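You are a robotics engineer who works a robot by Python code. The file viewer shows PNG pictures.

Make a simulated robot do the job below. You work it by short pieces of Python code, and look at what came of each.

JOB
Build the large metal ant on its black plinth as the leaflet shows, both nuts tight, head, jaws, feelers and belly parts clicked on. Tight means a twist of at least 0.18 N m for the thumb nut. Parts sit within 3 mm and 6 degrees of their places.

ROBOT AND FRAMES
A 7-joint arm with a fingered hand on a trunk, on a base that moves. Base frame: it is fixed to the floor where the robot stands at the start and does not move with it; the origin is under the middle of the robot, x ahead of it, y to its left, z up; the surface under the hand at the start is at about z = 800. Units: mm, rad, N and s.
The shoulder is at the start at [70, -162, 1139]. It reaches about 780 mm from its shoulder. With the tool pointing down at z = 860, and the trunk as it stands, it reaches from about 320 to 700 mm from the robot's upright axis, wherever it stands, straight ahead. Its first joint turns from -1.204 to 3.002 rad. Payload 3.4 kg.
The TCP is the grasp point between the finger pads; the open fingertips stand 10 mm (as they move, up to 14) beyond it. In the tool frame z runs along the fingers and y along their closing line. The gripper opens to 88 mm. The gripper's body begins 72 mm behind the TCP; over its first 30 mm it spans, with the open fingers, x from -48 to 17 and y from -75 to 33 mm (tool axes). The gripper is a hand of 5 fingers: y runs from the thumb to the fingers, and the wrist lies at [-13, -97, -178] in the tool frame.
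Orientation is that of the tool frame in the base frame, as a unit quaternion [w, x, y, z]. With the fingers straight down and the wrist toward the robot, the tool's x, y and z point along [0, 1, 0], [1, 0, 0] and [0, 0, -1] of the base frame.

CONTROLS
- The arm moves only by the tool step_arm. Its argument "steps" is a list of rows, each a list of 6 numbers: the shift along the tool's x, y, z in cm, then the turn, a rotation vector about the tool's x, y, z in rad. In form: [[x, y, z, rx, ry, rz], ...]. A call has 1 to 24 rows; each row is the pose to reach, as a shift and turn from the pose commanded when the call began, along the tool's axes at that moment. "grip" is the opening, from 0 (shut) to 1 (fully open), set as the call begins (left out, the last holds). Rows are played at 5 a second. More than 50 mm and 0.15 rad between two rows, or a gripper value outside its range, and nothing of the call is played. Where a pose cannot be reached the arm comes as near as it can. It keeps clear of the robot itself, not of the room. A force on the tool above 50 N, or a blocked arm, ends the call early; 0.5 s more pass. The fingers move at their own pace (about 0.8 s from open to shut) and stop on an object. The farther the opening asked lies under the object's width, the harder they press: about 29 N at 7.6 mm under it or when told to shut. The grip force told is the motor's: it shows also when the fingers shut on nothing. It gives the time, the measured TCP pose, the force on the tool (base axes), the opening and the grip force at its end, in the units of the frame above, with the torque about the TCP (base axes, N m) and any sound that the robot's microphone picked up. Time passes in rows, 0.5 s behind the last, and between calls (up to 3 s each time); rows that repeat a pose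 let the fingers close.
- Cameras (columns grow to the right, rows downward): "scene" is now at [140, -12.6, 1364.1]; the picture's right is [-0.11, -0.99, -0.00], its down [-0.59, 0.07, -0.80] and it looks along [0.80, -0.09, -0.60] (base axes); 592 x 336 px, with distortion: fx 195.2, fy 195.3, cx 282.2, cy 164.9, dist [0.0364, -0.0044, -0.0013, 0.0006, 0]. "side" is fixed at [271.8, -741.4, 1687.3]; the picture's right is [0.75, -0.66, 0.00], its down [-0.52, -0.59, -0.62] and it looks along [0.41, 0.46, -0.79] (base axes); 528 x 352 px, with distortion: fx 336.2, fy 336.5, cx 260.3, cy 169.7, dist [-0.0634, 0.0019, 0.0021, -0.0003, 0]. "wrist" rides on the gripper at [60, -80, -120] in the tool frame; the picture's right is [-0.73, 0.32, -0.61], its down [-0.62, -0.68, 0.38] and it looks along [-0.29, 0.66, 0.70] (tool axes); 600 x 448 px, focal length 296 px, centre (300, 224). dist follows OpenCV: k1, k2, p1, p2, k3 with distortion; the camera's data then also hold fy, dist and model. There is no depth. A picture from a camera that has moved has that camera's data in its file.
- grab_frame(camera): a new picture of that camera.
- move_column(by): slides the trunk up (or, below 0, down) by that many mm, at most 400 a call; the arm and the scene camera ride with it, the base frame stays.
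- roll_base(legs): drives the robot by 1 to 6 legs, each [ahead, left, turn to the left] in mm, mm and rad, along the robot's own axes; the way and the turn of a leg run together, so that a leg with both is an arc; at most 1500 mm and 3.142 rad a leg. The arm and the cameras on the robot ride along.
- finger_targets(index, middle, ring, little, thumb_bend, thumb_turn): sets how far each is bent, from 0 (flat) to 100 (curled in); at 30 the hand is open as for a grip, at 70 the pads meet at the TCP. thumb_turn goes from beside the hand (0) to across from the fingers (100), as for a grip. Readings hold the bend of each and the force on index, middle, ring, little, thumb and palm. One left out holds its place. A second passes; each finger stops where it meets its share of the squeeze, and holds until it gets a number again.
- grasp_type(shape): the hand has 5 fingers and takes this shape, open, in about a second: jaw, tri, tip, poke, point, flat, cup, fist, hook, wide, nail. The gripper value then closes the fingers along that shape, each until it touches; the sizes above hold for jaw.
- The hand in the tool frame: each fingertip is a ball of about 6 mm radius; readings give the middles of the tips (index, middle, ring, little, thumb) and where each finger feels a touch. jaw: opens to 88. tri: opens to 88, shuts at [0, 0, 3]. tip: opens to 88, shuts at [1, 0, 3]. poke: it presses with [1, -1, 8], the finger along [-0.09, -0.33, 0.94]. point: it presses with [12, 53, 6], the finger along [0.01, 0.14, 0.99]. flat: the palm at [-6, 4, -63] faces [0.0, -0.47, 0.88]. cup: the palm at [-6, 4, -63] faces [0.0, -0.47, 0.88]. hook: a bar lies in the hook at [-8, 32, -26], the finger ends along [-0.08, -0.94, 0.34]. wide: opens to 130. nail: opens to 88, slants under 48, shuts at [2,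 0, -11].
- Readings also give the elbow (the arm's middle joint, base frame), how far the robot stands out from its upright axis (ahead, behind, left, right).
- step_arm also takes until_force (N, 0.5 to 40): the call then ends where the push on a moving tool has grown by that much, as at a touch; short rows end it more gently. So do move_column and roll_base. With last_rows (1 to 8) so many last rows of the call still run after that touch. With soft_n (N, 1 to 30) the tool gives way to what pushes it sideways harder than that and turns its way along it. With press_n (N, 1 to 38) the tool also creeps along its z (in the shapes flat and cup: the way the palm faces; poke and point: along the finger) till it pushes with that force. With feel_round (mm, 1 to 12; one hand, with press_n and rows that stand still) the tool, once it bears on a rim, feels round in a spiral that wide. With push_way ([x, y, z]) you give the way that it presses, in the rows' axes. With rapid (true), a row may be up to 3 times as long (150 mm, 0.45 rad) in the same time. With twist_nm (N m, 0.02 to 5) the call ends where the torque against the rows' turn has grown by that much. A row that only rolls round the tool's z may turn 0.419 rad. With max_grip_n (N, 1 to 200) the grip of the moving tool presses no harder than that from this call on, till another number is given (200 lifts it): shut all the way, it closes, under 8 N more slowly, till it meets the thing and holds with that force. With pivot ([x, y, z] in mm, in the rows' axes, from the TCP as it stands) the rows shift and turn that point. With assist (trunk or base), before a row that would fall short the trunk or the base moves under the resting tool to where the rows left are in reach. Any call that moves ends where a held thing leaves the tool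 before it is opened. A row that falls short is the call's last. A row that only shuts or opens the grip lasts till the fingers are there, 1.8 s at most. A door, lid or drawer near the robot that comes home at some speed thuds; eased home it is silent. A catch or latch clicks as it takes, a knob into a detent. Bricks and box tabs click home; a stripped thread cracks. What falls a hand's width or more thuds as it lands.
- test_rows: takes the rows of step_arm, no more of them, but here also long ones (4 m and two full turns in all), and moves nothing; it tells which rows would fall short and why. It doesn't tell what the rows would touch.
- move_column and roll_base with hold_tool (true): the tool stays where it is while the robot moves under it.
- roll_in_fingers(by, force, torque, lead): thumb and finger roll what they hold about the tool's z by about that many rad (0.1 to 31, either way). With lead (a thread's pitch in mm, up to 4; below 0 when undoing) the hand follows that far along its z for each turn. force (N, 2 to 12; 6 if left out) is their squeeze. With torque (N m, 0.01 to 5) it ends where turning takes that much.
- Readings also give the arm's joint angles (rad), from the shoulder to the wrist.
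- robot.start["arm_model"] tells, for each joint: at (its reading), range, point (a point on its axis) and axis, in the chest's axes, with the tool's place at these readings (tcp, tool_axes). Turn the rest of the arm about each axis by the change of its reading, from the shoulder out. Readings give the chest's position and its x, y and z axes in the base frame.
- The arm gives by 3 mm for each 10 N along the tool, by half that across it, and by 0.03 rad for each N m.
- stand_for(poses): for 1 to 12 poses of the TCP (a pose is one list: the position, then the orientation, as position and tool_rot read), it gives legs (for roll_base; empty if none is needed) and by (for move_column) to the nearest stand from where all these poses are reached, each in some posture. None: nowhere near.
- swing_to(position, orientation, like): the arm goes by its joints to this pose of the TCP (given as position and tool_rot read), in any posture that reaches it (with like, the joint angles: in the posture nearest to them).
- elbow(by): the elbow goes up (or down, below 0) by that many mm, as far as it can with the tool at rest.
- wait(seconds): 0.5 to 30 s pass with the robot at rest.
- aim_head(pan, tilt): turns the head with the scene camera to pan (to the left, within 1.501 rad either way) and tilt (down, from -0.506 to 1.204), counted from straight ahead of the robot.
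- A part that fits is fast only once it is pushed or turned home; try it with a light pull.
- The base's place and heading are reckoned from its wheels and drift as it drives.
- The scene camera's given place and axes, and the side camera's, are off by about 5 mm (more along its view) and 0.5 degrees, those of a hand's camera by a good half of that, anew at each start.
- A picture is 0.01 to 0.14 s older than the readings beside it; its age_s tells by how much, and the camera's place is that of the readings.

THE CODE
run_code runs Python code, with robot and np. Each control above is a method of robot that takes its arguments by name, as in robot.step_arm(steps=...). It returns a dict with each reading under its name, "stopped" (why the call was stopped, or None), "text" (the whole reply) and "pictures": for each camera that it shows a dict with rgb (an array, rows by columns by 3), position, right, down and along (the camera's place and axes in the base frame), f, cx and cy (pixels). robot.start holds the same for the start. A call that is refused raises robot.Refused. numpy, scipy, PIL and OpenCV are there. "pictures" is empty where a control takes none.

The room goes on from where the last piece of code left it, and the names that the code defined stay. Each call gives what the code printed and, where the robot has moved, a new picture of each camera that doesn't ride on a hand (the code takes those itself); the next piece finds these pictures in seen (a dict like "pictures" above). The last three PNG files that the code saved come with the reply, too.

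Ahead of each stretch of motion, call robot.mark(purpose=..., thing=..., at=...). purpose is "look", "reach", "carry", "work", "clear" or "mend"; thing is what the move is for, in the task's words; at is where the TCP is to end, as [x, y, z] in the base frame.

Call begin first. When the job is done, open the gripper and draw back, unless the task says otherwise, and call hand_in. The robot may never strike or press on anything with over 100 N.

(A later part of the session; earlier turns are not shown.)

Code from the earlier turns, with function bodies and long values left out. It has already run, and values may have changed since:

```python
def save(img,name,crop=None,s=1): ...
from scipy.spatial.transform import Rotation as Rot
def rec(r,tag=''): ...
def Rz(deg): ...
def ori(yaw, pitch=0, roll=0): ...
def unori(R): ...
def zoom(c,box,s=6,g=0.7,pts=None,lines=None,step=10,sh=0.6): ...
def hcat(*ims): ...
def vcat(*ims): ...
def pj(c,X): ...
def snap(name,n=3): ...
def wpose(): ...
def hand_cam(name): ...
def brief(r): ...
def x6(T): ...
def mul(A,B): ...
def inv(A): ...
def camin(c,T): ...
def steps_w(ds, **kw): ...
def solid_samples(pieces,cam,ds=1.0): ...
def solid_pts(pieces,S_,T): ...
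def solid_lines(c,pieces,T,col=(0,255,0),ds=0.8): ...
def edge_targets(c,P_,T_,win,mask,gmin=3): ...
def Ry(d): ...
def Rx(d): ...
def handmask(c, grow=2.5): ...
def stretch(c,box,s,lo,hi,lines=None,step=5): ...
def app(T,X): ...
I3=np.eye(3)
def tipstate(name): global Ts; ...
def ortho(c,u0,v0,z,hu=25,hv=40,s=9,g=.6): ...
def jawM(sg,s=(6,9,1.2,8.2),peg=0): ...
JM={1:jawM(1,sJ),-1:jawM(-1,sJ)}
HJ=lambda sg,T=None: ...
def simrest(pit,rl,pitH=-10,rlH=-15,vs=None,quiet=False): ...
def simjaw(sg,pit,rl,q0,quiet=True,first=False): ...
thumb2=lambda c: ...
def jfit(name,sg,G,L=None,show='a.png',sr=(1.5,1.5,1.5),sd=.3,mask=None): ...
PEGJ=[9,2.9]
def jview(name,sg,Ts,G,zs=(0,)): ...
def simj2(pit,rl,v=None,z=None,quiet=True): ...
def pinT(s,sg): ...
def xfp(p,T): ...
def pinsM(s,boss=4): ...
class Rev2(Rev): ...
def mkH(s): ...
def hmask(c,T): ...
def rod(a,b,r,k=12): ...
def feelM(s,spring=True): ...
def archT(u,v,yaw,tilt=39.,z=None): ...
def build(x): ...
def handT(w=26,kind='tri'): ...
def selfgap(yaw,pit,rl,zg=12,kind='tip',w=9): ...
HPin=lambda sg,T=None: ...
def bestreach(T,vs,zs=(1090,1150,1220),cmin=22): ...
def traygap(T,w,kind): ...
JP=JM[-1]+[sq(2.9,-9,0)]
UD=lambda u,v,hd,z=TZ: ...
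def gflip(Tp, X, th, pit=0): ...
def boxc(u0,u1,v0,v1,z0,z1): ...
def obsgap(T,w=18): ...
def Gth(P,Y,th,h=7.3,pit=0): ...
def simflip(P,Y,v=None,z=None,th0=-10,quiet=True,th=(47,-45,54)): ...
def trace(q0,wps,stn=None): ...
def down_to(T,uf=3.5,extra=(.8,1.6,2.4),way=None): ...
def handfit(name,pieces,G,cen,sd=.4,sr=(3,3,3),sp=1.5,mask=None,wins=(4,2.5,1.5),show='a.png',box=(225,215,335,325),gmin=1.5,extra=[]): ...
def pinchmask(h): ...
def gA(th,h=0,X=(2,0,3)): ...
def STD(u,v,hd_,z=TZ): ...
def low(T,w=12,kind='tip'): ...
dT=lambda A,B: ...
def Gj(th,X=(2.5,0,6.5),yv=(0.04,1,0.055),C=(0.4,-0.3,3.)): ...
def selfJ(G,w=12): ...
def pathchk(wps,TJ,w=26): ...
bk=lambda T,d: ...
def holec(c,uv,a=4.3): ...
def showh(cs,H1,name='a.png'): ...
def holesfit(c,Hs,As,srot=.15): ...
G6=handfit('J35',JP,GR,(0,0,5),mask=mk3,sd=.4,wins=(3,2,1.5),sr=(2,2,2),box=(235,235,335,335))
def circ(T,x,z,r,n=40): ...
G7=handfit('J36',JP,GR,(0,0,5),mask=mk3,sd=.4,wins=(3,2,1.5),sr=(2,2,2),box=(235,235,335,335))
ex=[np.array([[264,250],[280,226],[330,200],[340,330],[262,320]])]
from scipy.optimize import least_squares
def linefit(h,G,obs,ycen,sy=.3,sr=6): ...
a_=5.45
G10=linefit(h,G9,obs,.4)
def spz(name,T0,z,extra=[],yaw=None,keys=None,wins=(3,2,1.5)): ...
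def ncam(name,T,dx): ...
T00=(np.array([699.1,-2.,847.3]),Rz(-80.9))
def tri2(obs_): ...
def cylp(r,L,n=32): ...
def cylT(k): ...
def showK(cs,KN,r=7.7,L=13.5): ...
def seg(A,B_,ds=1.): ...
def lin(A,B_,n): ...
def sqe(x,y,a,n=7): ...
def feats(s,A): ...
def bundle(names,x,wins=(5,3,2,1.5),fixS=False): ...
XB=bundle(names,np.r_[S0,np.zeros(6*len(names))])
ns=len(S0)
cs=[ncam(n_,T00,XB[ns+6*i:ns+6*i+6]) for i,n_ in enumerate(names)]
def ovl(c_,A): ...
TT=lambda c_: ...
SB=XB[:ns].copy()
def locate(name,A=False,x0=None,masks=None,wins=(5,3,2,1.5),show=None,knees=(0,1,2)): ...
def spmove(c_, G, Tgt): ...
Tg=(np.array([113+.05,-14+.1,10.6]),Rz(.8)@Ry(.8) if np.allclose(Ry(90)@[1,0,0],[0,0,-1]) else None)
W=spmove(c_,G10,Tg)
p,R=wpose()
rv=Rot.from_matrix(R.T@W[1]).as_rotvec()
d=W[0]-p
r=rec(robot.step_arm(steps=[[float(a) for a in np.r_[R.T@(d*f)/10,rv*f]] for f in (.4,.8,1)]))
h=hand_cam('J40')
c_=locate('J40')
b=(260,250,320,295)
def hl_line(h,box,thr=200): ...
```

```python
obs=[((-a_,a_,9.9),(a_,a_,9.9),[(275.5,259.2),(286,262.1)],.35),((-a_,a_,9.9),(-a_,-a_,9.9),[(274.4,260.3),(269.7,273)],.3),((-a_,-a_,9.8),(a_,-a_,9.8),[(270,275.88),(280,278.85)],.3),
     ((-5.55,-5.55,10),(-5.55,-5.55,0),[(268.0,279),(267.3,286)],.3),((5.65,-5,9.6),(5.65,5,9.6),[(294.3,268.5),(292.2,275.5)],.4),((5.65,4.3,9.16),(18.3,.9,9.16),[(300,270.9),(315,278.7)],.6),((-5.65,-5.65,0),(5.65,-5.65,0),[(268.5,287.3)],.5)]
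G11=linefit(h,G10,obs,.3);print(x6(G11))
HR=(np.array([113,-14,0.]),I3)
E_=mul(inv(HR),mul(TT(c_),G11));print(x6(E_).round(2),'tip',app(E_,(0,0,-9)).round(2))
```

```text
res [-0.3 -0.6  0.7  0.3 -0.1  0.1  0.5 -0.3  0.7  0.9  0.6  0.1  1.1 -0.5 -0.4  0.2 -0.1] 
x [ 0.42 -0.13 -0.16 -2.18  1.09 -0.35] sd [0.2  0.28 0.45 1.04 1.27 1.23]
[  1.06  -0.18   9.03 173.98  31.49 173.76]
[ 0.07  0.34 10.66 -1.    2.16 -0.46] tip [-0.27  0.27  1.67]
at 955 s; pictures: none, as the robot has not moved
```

```python
Hs=(None,T00[1])
r=steps_w([T00[1]@np.array(a) for a in ((.1,-.1,-1),(.1,-.1,-2),(.1,-.1,-3),(.1,-.1,-4),(.1,-.1,-5),(.1,-.1,-5),(.1,-.1,-5))],until_force=3.2);print(r['fingertips'])
c=snap('J41',6);h=hand_cam('J41');c_=locate('J41')
E_=mul(inv(HR),mul(TT(c_),G11));print(x6(E_).round(2),'tip',app(E_,(0,0,-9)).round(2))
save(stretch(h,b,14,10,130,lines=solid_lines(h,JP,G11,ds=.3)),'a.png')
```

```text
t 956.3 F [-0.2, -0.5, 2.1] T [-0.04, -0.01, 0.0] w 3.9 ff 6.1 [4.6, 0.0, 0.0, 0.0, 4.9, 0.1] q [0.574, 1.789, -1.321, 1.531, -1.89, -0.028, -1.752]
   > touch: [[0.9, 6.0, 3.4], -, -, -, [0.9, -6.4, 1.6]]
   > stopped in row 6: the force on the tool changed by as much as was asked; the commanded pose now lies on the row's line, as far along as the tool got
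   moved [ 1.04 -1.57 -2.3 ] world [ 703.42 -123.    862.  ] [ 2.87  2.55 33.94] clear 96
[[0.3, 7.2, 2.5], [-7.1, -2.4, -50.7], [-21.8, -3.4, -56.6], [-31.1, -4.1, -58.5], [1.0, -6.6, 1.7]]
locate J41 [-0.3   0.2   0.53 -0.01  0.04 -0.1 ] sd [0.06 0.09 0.11] n [135, 58, 62, 57] med 0.14
[ 0.99  0.11  8.33 -1.09  2.11 -0.35] tip [ 0.66  0.06 -0.66]
at 956 s; pictures: scene, side, a.png
```

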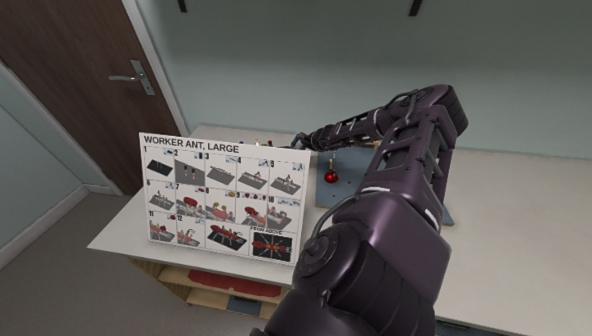

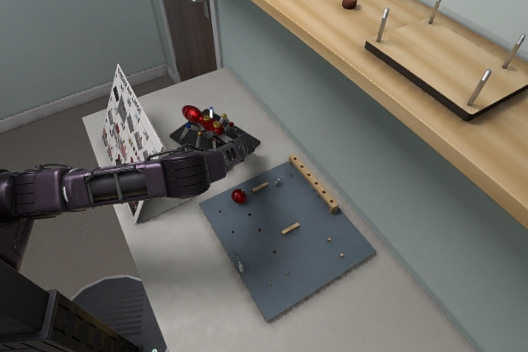

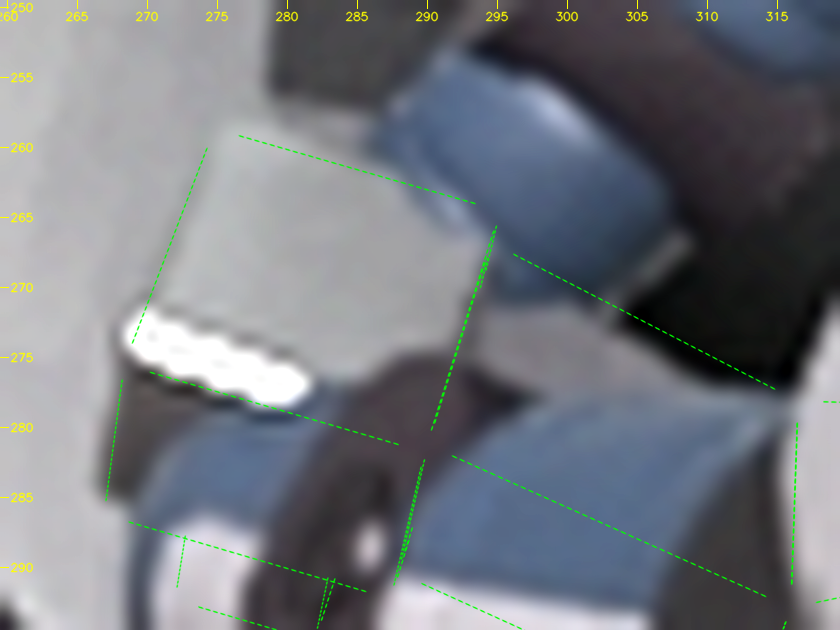

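```python
print(hl_line(h,(264,266,288,285)))
save(vcat(stretch(h,b,18,70,120),stretch(h,b,18,10,110)),'a.png')
```

```text
(np.float64(270.0), np.float64(279.0), np.float64(19.8), array([273.64, 277.24]))
at 956 s; pictures: a.png
```

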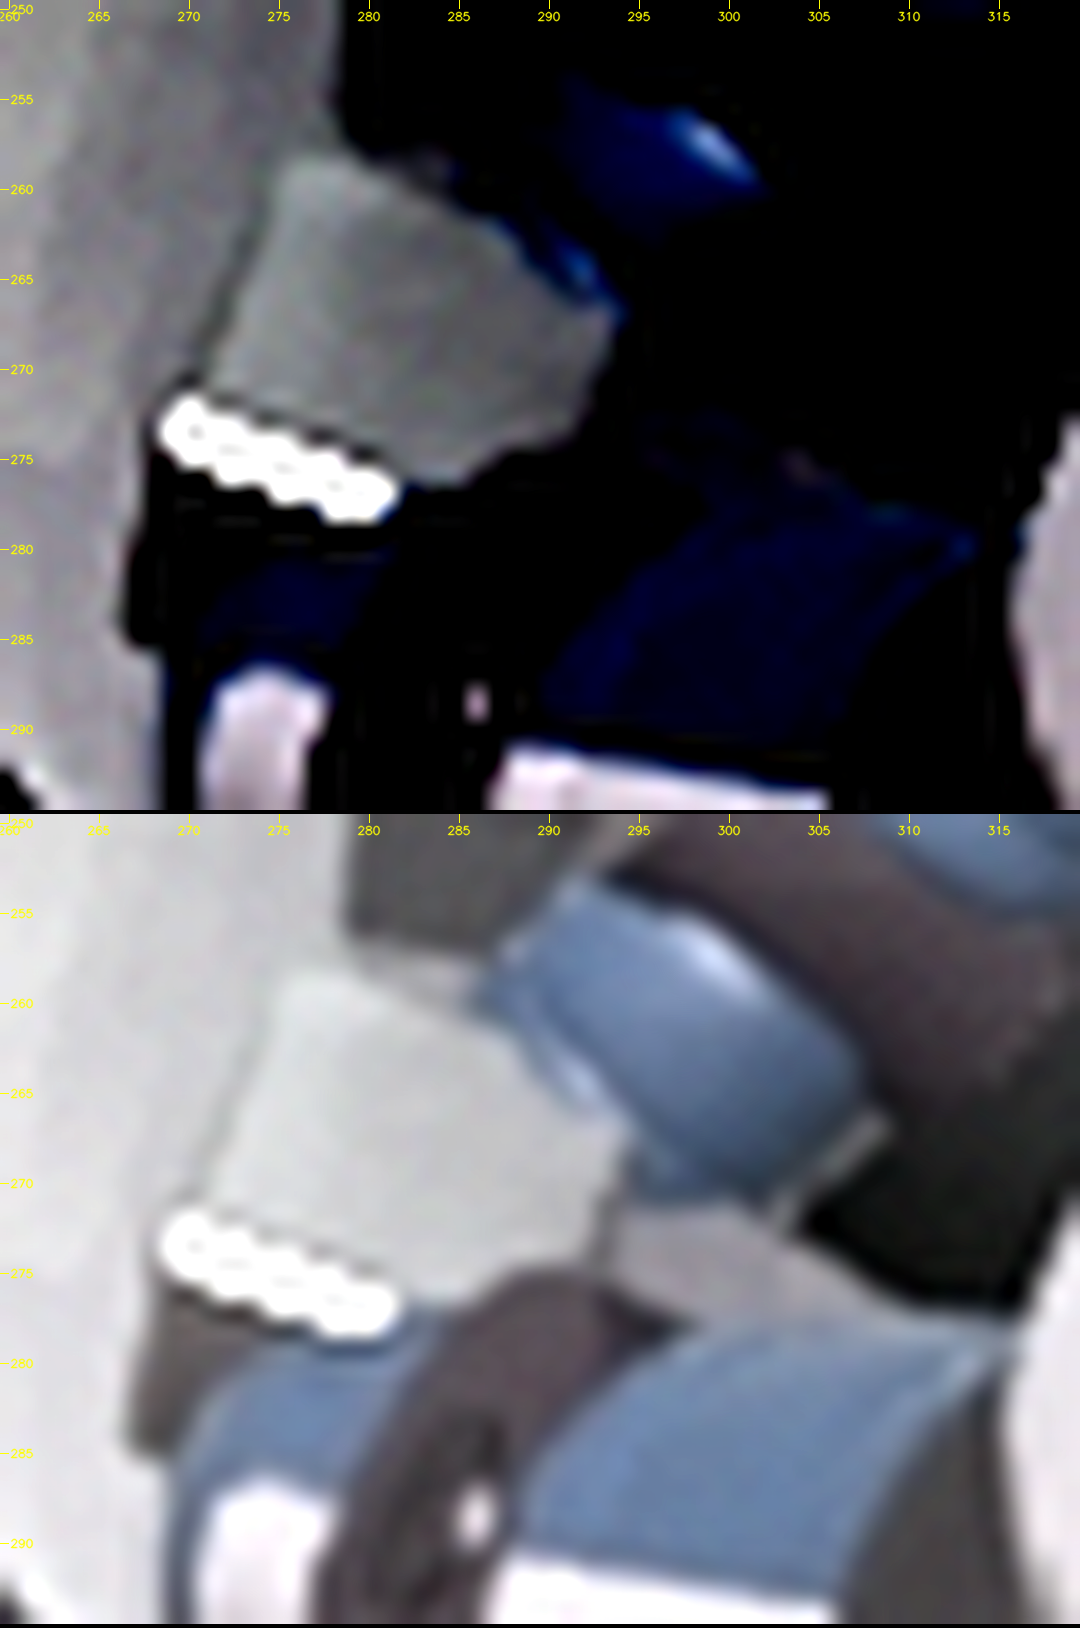

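```python
obs=[((-a_,a_,9.9),(a_,a_,9.9),[(276,257.4),(286,260.9)],.35),((-a_,a_,9.9),(-a_,-a_,9.9),[(274.3,259.5),(270.2,270.3)],.35),((-a_,-a_,9.8),(a_,-a_,9.8),[(270,273.64),(280,277.24)],.3),
     ((-5.55,-5.55,10),(-5.55,-5.55,0),[(268.0,276.5),(266.6,284)],.3),((5.65,-5,9.6),(5.65,5,9.6),[(294.5,268.5),(292.6,274)],.4),((5.65,4.3,9.16),(18.3,.9,9.16),[(300,271.2),(309,276.6)],.6),((-5.65,-5.65,0),(5.65,-5.65,0),[(268,285.4)],.5)]
for yc in (0,.6):
    G12=linefit(h,G11,obs,yc);print(x6(G12))
    E_=mul(inv(HR),mul(TT(c_),G12));print(x6(E_).round(2),'tip',app(E_,(0,0,-9)).round(2));print(app(E_,[(2.85,2.85,-9),(2.85,-2.85,-9),(-2.85,2.85,-9),(-2.85,-2.85,-9)]).round(2))
h31=hand_cam('J31');h25=hand_cam('J25')
save(hcat(stretch(h31,(284,272,318,304),18,40,140),stretch(h25,(286,268,320,300),18,0,90)),'a.png')
```

```text
res [-0.4 -0.6  2.   0.1 -0.2 -0.2 -0.1 -1.   0.5  0.8  1.4  1.1  0.7 -0.2 -0.4  0.4 -0.3] 
x [ 0.82 -0.21 -1.19 -2.43  2.67 -1.69] sd [0.2  0.28 0.45 1.2  1.39 1.21]
[  2.12  -0.57   7.96 177.07  29.06 173.68]
[ 0.65 -0.32  9.79 -3.55  4.77 -2.13] tip [-0.11 -0.61  0.83]
[[ 2.89  2.06  0.48]
 [ 2.55 -3.63  0.7 ]
 [-2.78  2.41  0.96]
 [-3.11 -3.27  1.17]]
res [-0.5 -0.7  2.1  0.2 -0.1 -0.2  0.1 -0.9  0.7  1.1  1.3  1.   1.  -0.4 -0.4  0.5 -0.2] 
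x [ 0.5   0.33 -0.4  -2.43  2.75 -1.39] sd [0.2  0.29 0.45 1.2  1.38 1.22]
[  1.81  -0.     8.77 177.08  28.98 173.98]
[ 0.54  0.31  8.98 -3.55  4.84 -1.83] tip [-0.24  0.07  0.01]
[[ 2.76  2.73 -0.32]
 [ 2.43 -2.95 -0.14]
 [-2.91  3.09  0.16]
 [-3.24 -2.6   0.34]]
at 956 s; pictures: a.png
```

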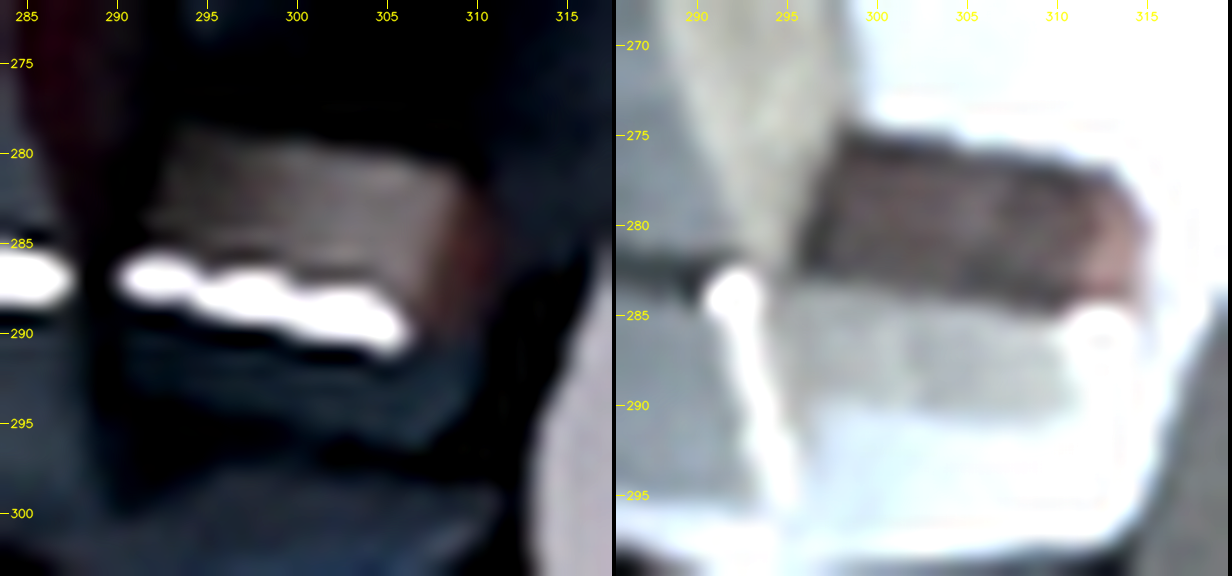

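```python
G12=linefit(h,G11,obs,.45);E_=mul(inv(HR),mul(TT(c_),G12));tip_=app(E_,(0,0,-9));print(x6(E_).round(2),tip_)
Rn=Rz(.3)@Ry(.3)@Rx(-.5);Tg=(HR[0]+np.array([0,0,tip_[2]-.3])+Rn@[0,0,9],Rn)
W=spmove(c_,G12,Tg);p,R=wpose();print(T00[1].T@(W[0]-p),unori(W[1]))
robot.mark(purpose='work',thing='right jaw (press it home)',at=[float(a) for a in W[0]-[0,0,9]])
rv=Rot.from_matrix(R.T@W[1]).as_rotvec();d=W[0]-p
r=rec(robot.step_arm(steps=[[float(a) for a in np.r_[R.T@(d*f)/10,rv*f]] for f in (.3,.65,1,1,1)]));brief(r);print(wpose()[0]-p)
c=snap('J42',8);h=hand_cam('J42');c_=locate('J42')
print(x6(mul(inv(HR),mul(TT(c_),G12))).round(2),hl_line(h,(264,266,288,288)))
save(stretch(h,b,14,10,130,lines=solid_lines(h,JP,G12,ds=.3)),'a.png')
```

```text
res [-0.5 -0.7  2.1  0.2 -0.2 -0.2  0.  -0.9  0.7  1.   1.3  1.   0.9 -0.4 -0.4  0.5 -0.2] 
x [ 0.58  0.2  -0.6  -2.43  2.73 -1.47] sd [0.2  0.28 0.45 1.2  1.38 1.22]
[ 0.57  0.15  9.18 -3.55  4.82 -1.91] [-0.21 -0.1   0.22]
[-0.97  0.19  0.2 ] [ 6.92  4.17 29.48]
t 957.4 F [0.3, 0.1, 1.9] T [0.0, 0.01, -0.01] w 3.9 ff 5.9 [4.8, 0.0, 0.0, 0.0, 4.9, 0.1] q [0.442, 1.798, -1.201, 1.534, -1.941, -0.021, -1.772]
   > mean force: [0.33, 0.09, 1.77]
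   > touch: [[1.3, 6.2, 3.1], -, -, -, [0.7, -5.4, 1.5]]
[0.15 1.8  0.2 ]
locate J42 [-0.2  -0.49  0.72 -0.08  0.   -0.08] sd [0.06 0.1  0.11] n [131, 63, 57, 57] med 0.16
[-0.64 -0.33  9.11  0.16  0.36 -0.39] (np.float64(270.0), np.float64(280.0), np.float64(19.2), array([273.62, 277.12]))
at 957 s; pictures: scene, side, a.png
```

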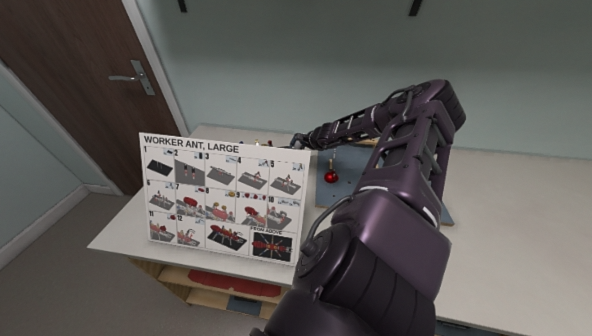

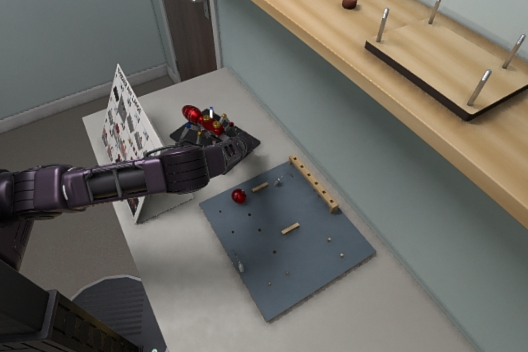

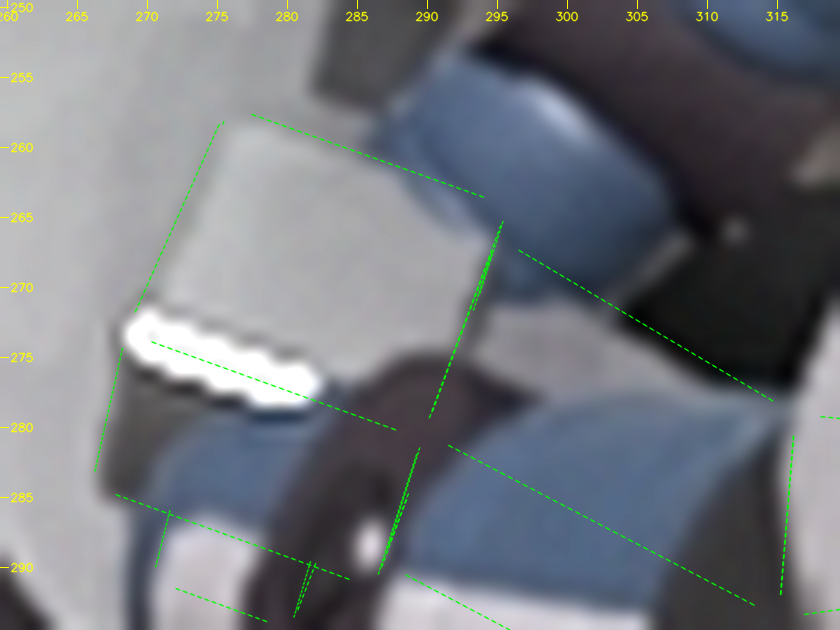

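```python
print(PEGJ)
cp=c_
r=steps_w([T00[1]@np.array(a) for a in ((.3,.7,.7),(.6,1.4,.7),(.6,2.1,.5),(.6,2.1,.5),(.6,2.1,.5))]);print(r['fingertips'])
c=snap('J43',8);h=hand_cam('J43');c_=locate('J43');print('tool moved',(c_['tp']-cp['tp']).round(2))
print(x6(mul(inv(HR),mul(TT(c_),G12))).round(2),hl_line(h,(264,264,288,288)))
save(stretch(h,b,14,10,130,lines=solid_lines(h,JP,G12,ds=.3)),'a.png')
```

```text
[9, 2.9]
t 958.5 F [-0.6, 0.1, 0.6] T [-0.01, -0.03, -0.02] w 4.3 ff 6.0 [5.1, 0.0, 0.0, 0.0, 5.0, 0.0] q [0.382, 1.801, -1.159, 1.524, -1.948, -0.037, -1.751]
   > mean force: [0.39, -0.29, -0.38]
   > touch: [[0.3, 6.0, 3.1], -, -, -, [0.7, -6.5, 2.1]]
   moved [ 1.32 -0.97 -0.9 ] world [ 704.9  -122.17  861.3 ] [ 6.71  4.24 29.53] clear 92
[[0.3, 7.2, 2.5], [-7.1, -2.4, -50.7], [-21.8, -3.4, -56.6], [-31.1, -4.1, -58.5], [1.0, -6.6, 1.7]]
locate J43 [-0.87  0.07  1.38 -0.04  0.07 -0.03] sd [0.06 0.09 0.11] n [129, 60, 59, 54] med 0.14
tool moved [ 0.49  1.71 -0.24]
[-0.15  1.37  8.87  0.17  0.38 -0.46] (np.float64(271.0), np.float64(279.0), np.float64(19.1), array([274.38, 277.84]))
at 959 s; pictures: scene, side, a.png
```

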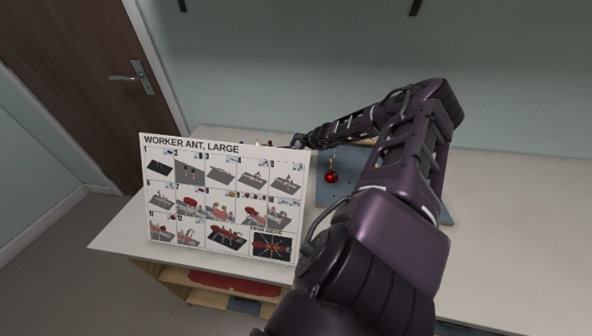

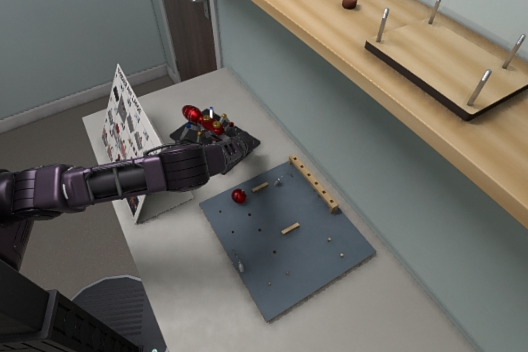

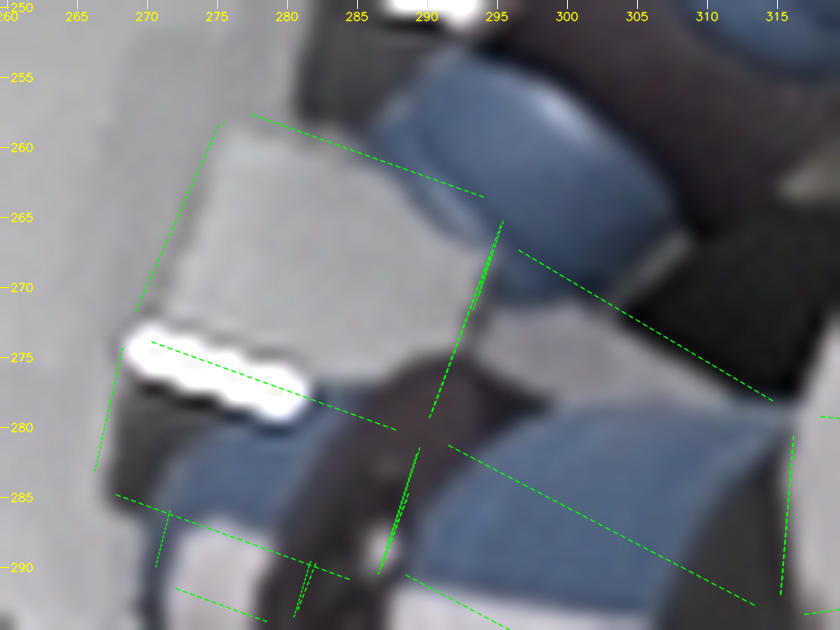

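```python
cp=c_
r=steps_w([T00[1]@np.array((-.1,-.25,-z)) for z in (1,2,3,4.2,5.4,6.6,7.6,8.4,9.2,10)],until_force=3.5);print(r['fingertips'])
c=snap('J44',8);h=hand_cam('J44');c_=locate('J44');print('tool moved',(c_['tp']-cp['tp']).round(2))
print(x6(mul(inv(HR),mul(TT(c_),G12))).round(2),hl_line(h,(264,264,288,288)))
b2=(255,225,320,300);save(hcat(stretch(h,b2,9,10,130,lines=solid_lines(h,JP,G12,ds=.3)),stretch(c_,b2,9,10,130,lines=solid_lines(c_,JM[-1][:2],HR,ds=.3,col=(255,0,255)))),'a.png')
```

```text
t 960.8 F [0.3, 0.5, 0.6] T [0.0, 0.03, 0.01] w 4.6 ff 6.2 [4.3, 0.1, 0.1, 0.0, 4.5, 0.0] q [0.424, 1.778, -1.197, 1.51, -1.941, -0.033, -1.775]
   > touch: [[1.2, 6.6, 1.9], -, -, -, [1.4, -5.9, 1.6]]
   > stopped in row 9: the force on the tool changed by as much as was asked; the commanded pose now lies on the row's line, as far along as the tool got
   moved [ 0.68  0.82 -6.2 ] world [ 705.58 -121.35  855.1 ] [ 6.72  4.17 29.77] clear 92
[[0.3, 7.2, 2.5], [-7.1, -2.4, -50.7], [-21.3, -3.1, -54.9], [-31.1, -4.1, -58.5], [1.0, -6.6, 1.7]]
locate J44 [ 0.12 -1.32  0.94  0.06 -0.19 -0.45] sd [0.07 0.1  0.12] n [130, 60, 58, 54] med 0.16
tool moved [ 0.29 -0.59 -6.64]
[ 0.15  0.82  2.23 -0.23  0.36 -0.41] (np.float64(269.0), np.float64(277.0), np.float64(19.4), array([275.63, 279.16]))
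at 961 s; pictures: scene, side, a.png
```

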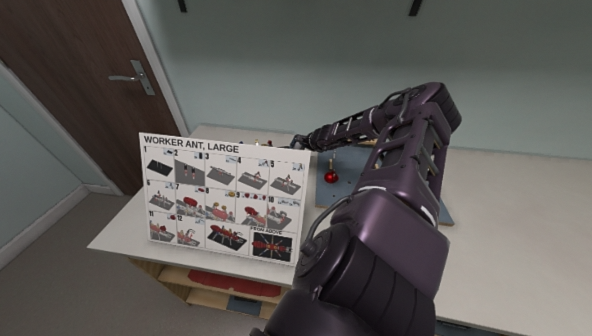

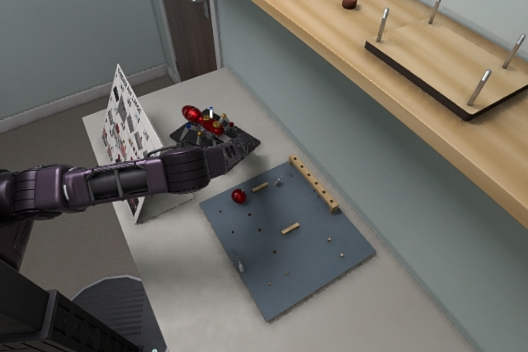

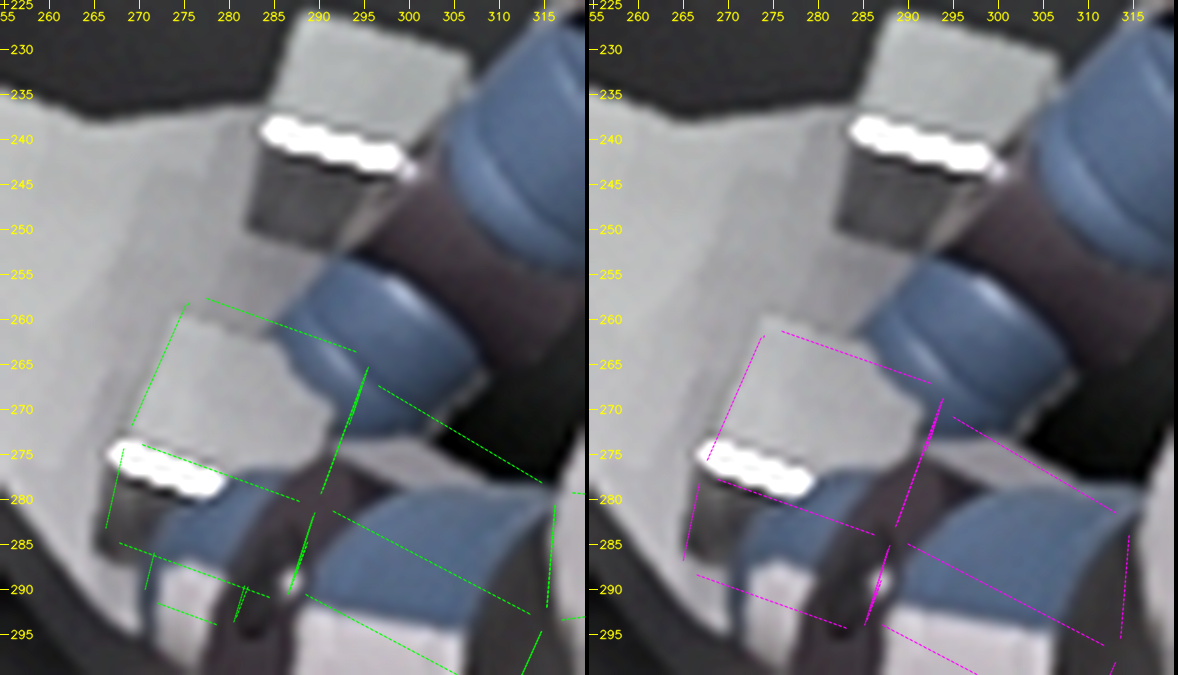

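```python
cp=c_
r=steps_w([T00[1]@np.array((0,0,-z)) for z in (1,2,3,4,5,5.8)],until_force=7.5);print(r['fingertips'])
c=snap('J45',8);h=hand_cam('J45');c_=locate('J45');print('tool moved',(c_['tp']-cp['tp']).round(2))
save(hcat(stretch(h,b2,9,10,130),stretch(c_,b2,9,10,130,lines=solid_lines(c_,JM[-1][:2],HR,ds=.3,col=(255,0,255)))),'a.png')
```

```text
t 962.3 F [0.3, -3.0, 0.3] T [0.02, 0.01, -0.01] w 4.5 ff 5.8 [4.1, 0.0, 0.1, 0.0, 4.5, 0.0] q [0.442, 1.78, -1.211, 1.513, -1.936, -0.03, -1.784]
   > touch: [[0.5, 4.6, 3.2], -, -, -, [1.1, -3.8, 0.7]]
   > stopped in row 4: the force on the tool changed by as much as was asked; the commanded pose now lies on the row's line, as far along as the tool got
   moved [-0.13 -2.9  -0.3 ] world [ 705.45 -124.25  854.8 ] [ 6.54  4.21 29.7 ] clear 93
[[0.9, 6.0, 3.3], [-7.1, -2.4, -50.7], [-22.1, -2.9, -55.1], [-31.1, -4.1, -58.5], [-0.4, -4.7, 1.0]]
locate J45 [-0.89 -1.18  0.68  0.07 -0.11 -0.42] sd [0.07 0.11 0.11] n [131, 56, 59, 51] med 0.28
tool moved [ 1.84 -0.44 -0.56]
at 962 s; pictures: scene, side, a.png
```

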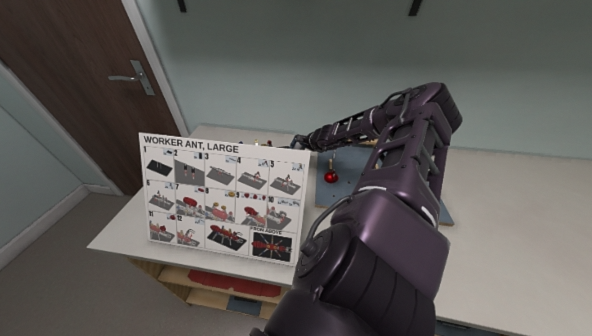

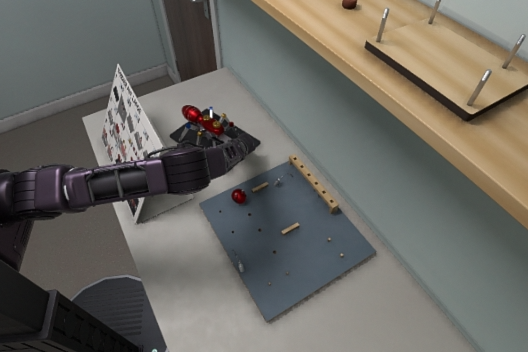

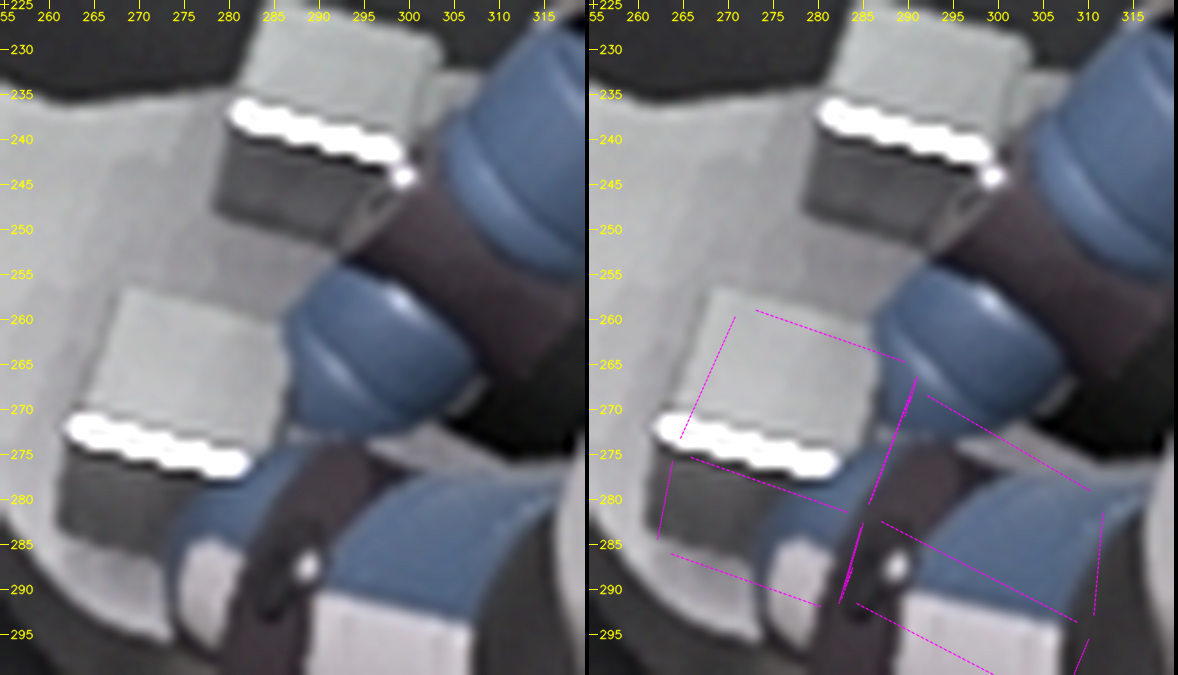

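```python
Rsp=lambda yaw,pit,roll:T00[1].T@ori(-80.9+90+yaw,pit,roll)
def spT(c_,Tt): return mul(wpose(),mul(inv(TT(c_)),Tt))
print('tips in spine frame',app(TT(c_),[(0.9,6,3.3),(-.4,-4.7,1)]).round(1))
Rt=Rsp(-1,3.5,12);Cc=np.array([.8,.3,3.4])
Th=(np.array([113,-14,22.5])-Rt@Cc,Rt);W=spT(c_,Th);p,R=wpose();print(T00[1].T@(W[0]-p))
robot.mark(purpose='mend',thing='right jaw (press on its hub)',at=[float(a) for a in W[0]])
rv=Rot.from_matrix(R.T@W[1]).as_rotvec();d=W[0]-p;dz=np.array([0,0,d[2]]);dl=d-dz
rows=[np.r_[R.T@(dz*a+dl*b_)/10,rv*f] for a,b_,f in ((0,0,0),(0,0,0),(.15,.1,.05),(.5,.3,.3),(.85,.7,.65),(1,1,.9),(1,1,1))]
r=rec(robot.step_arm(steps=[[float(a) for a in x_] for x_ in rows],grip=0.17));brief(r);print(r['fingertips'])
c=snap('J46',8);h=hand_cam('J46');exB=[np.array([[255,235],[330,200],[340,335],[255,335]])];c_=locate('J46',masks=exB,show='b.png')
print('centre',app(TT(c_),Cc).round(2))
b2=(235,245,320,335);save(hcat(stretch(h,b2,7,10,150),stretch(c_,b2,7,10,150,lines=solid_lines(c_,JM[-1][:2],HR,ds=.3,col=(255,0,255)))),'a.png')
```

```text
tips in spine frame [[118.7  -8.    6.2]
 [120.4 -18.8   6.8]]
[-6.32 -0.3  17.46]
t 964.8 F [-0.7, 0.0, -0.2] T [0.0, 0.01, -0.02] w 16.2 ff 0.1 [0.0, 0.1, 0.0, 0.0, 0.0, 0.0] q [0.503, 1.78, -1.047, 1.632, -2.107, 0.447, -1.834]
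[[-0.3, 12.6, 2.7], [-6.1, -2.6, -41.1], [-21.0, -6.0, -46.1], [-30.9, -7.7, -51.7], [0.1, -14.1, 2.6]]
locate J46 [ 0.01 -1.32  0.42  0.09 -0.09 -0.44] sd [0.06 0.11 0.13] n [125, 64, 53, 56] med 0.28
centre [111.27 -13.87  21.68]
at 965 s; pictures: scene, side, b.png, a.png
```

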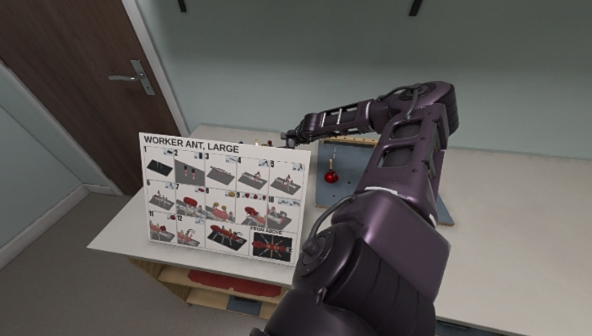

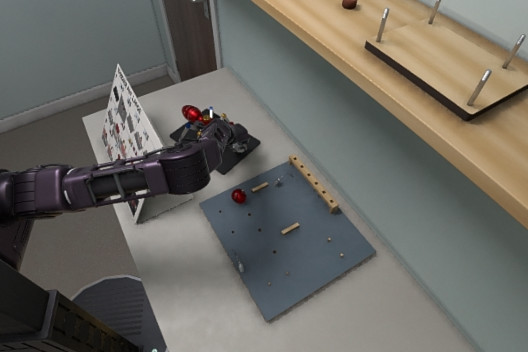

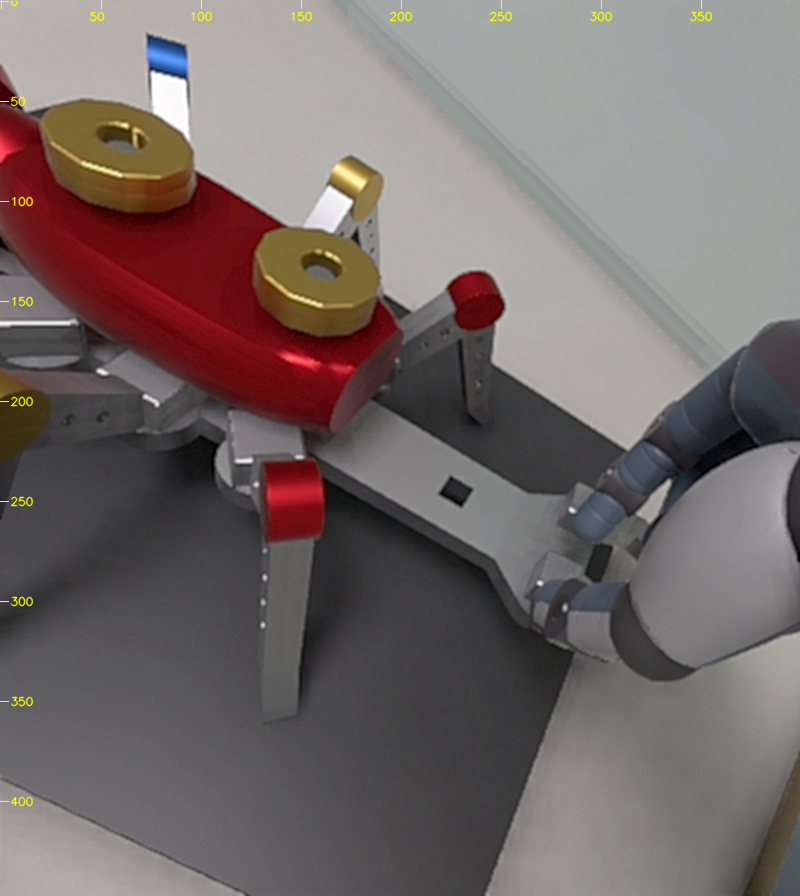

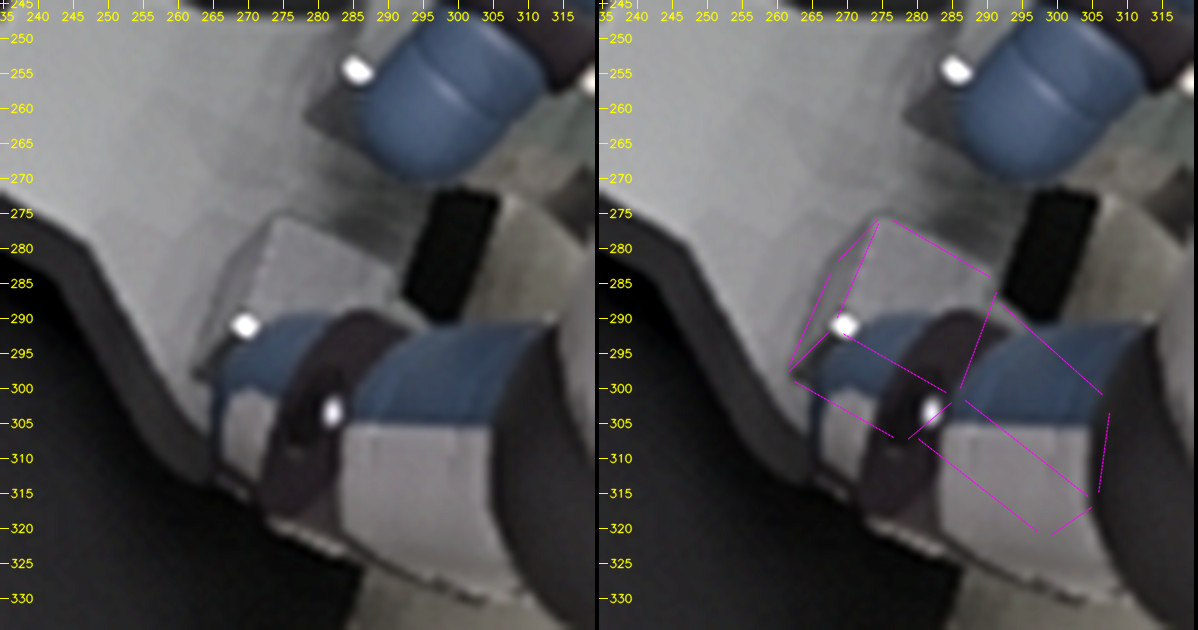

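```python
cp=c_;robot.mark(purpose='work',thing='right jaw (press it home)',at=[float(a) for a in wpose()[0]-[0,0,6]])
r=steps_w([T00[1]@np.array(a) for a in ((.5,0,0),(1.1,0,-.3),(1.4,0,-.8),(1.4,0,-1.6),(1.4,0,-2.6),(1.4,0,-3.8),(1.4,0,-5),(1.4,0,-6.2),(1.4,0,-7.4),(1.4,0,-8.6),(1.4,0,-9.8),(1.4,0,-11))],grip=0,max_grip_n=9,until_force=8);print(r['fingertips'])
c=snap('J47',8);h=hand_cam('J47');c_=locate('J47',masks=exB);print('tool moved',(c_['tp']-cp['tp']).round(2),'centre',app(TT(c_),Cc).round(2))
save(hcat(stretch(h,b2,7,10,150),stretch(c_,b2,7,10,150,lines=solid_lines(c_,JM[-1][:2],HR,ds=.3,col=(255,0,255)))),'a.png')
```

```text
t 968.4 F [0.5, 0.6, 3.6] T [0.02, 0.02, 0.0] w 0.0 ff 9.1 [0.1, 0.0, 0.0, 0.0, 0.1, 0.0] q [0.497, 1.772, -1.058, 1.618, -2.117, 0.429, -1.826]
   > heard: snap
   > stopped in row 12: the force on the tool changed by as much as was asked; the commanded pose now lies on the row's line, as far along as the tool got
   moved [ 0.31 -0.29 -5.5 ] world [ 704.34 -115.68  866.2 ] [ 8.76  3.39 12.16] clear 64
[[1.4, 3.5, 2.6], [-8.0, -1.9, -46.3], [-21.4, -3.6, -52.9], [-30.4, -5.0, -58.5], [-1.8, -3.9, 3.5]]
locate J47 [ 1.84 -1.14  0.5   0.17 -0.13 -0.52] sd [0.06 0.11 0.13] n [124, 63, 56, 54] med 0.29
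tool moved [ 2.16  0.44 -5.42] centre [113.43 -13.43  16.26]
at 969 s; pictures: scene, side, a.png
```

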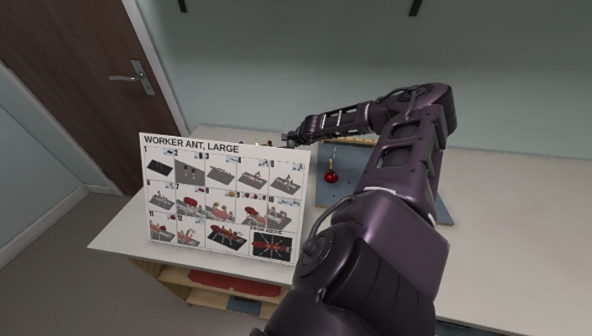

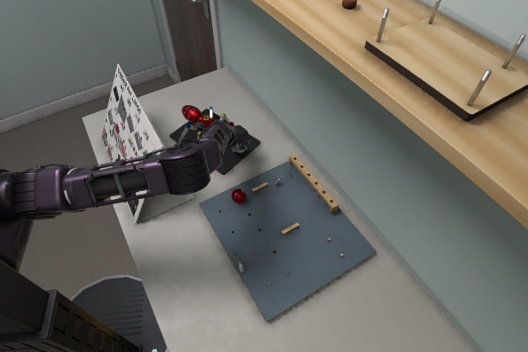

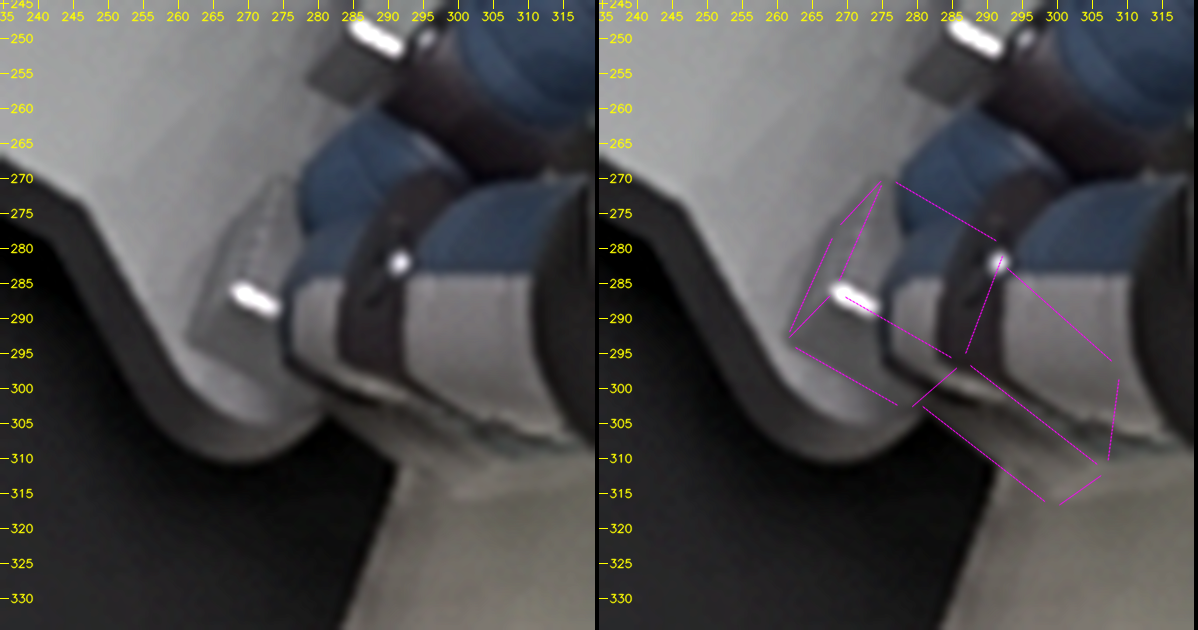

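```python
cp=c_;robot.mark(purpose='work',thing='right jaw (light pull check)',at=[float(a) for a in wpose()[0]-[0,0,8]])
r=steps_w([T00[1]@np.array(a) for a in ((0,0,2.5),(-.4,-.3,3),(-.6,-.5,2.5),(-.6,-.5,-1),(-.6,-.5,-5),(-.6,-.5,-7.6))],grip=0.17,max_grip_n=8);print(r['fingertips'])
c=snap('J48',4);c_=locate('J48',masks=exB);print('centre',app(TT(c_),Cc).round(2))
save(hcat(stretch(c_,b2,7,10,150),stretch(c_,b2,7,10,150,lines=solid_lines(c_,JM[-1][:2],HR,ds=.3,col=(255,0,255)))),'a.png')
```

```text
t 970.3 F [-0.2, -0.2, -1.1] T [0.01, 0.02, -0.02] w 14.7 ff 0.1 [0.1, 0.0, 0.0, 0.0, 0.1, 0.1] q [0.497, 1.756, -1.075, 1.613, -2.157, 0.421, -1.789]
   moved [-0.76 -1.72 -9.6 ] world [ 703.58 -117.4   856.6 ] [ 8.67  3.46 12.07] clear 63
[[-0.3, 12.4, 2.8], [-7.3, -3.0, -40.0], [-20.5, -6.3, -46.7], [-29.6, -6.8, -51.7], [0.0, -14.6, 1.7]]
locate J48 [-0.19 -0.46  1.28  0.14 -0.11 -0.43] sd [0.06 0.12 0.13] n [124, 64, 54, 56] med 0.30
centre [112.99 -13.77   7.44]
at 970 s; pictures: scene, side, a.png
```

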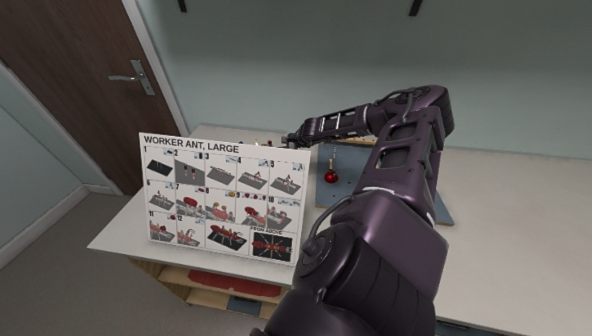

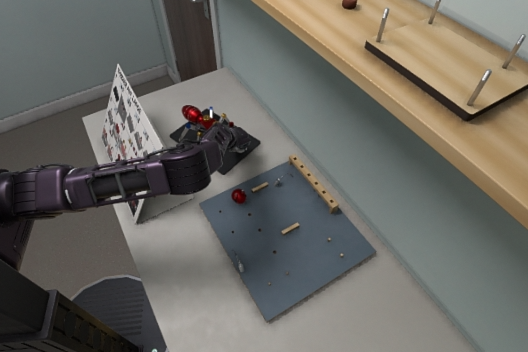

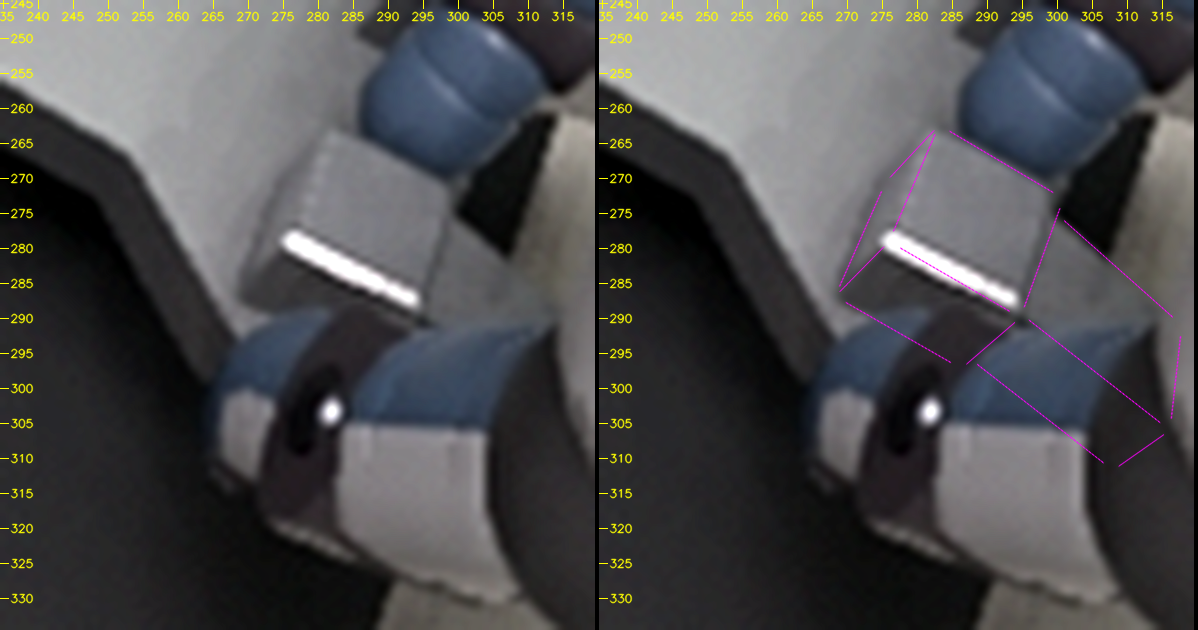

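```python
cp=c_
r=steps_w([(0,0,0)]*4+[(0,0,1),(0,0,2),(0,0,2.8),(0,0,2.8),(0,0,2.8)],grip=0,max_grip_n=9);print(r['fingertips'])
c=snap('J49',4);c_=locate('J49',masks=exB);print('tool moved',(c_['tp']-cp['tp']).round(2))
save(hcat(stretch(c_,b2,7,10,150),stretch(c_,b2,7,10,150,lines=solid_lines(c_,JM[-1][:2],HR,ds=.3,col=(255,0,255)))),'a.png')
```

```text
t 972.9 F [-0.2, -0.3, -5.3] T [0.01, 0.0, 0.02] w 7.6 ff 9.5 [7.9, 0.0, 0.0, 0.0, 8.2, 0.0] q [0.497, 1.758, -1.07, 1.614, -2.154, 0.428, -1.794]
   > mean force: [-0.29, -0.52, -4.61]
   > touch: [[0.2, 6.0, 2.7], -, -, -, [0.2, -6.3, 2.4]]
   moved [1.05 2.13 1.  ] world [ 704.63 -115.27  857.6 ] [ 8.75  3.47 12.07] clear 63
[[1.4, 10.2, 2.8], [-7.6, -1.4, -49.0], [-21.7, -4.8, -55.0], [-31.4, -5.1, -59.0], [-0.3, -10.3, 2.1]]
locate J49 [ 0.99 -0.9   0.62  0.1  -0.14 -0.46] sd [0.06 0.11 0.12] n [124, 63, 55, 54] med 0.28
tool moved [-0.76  0.94  0.34]
at 973 s; pictures: scene, side, a.png
```

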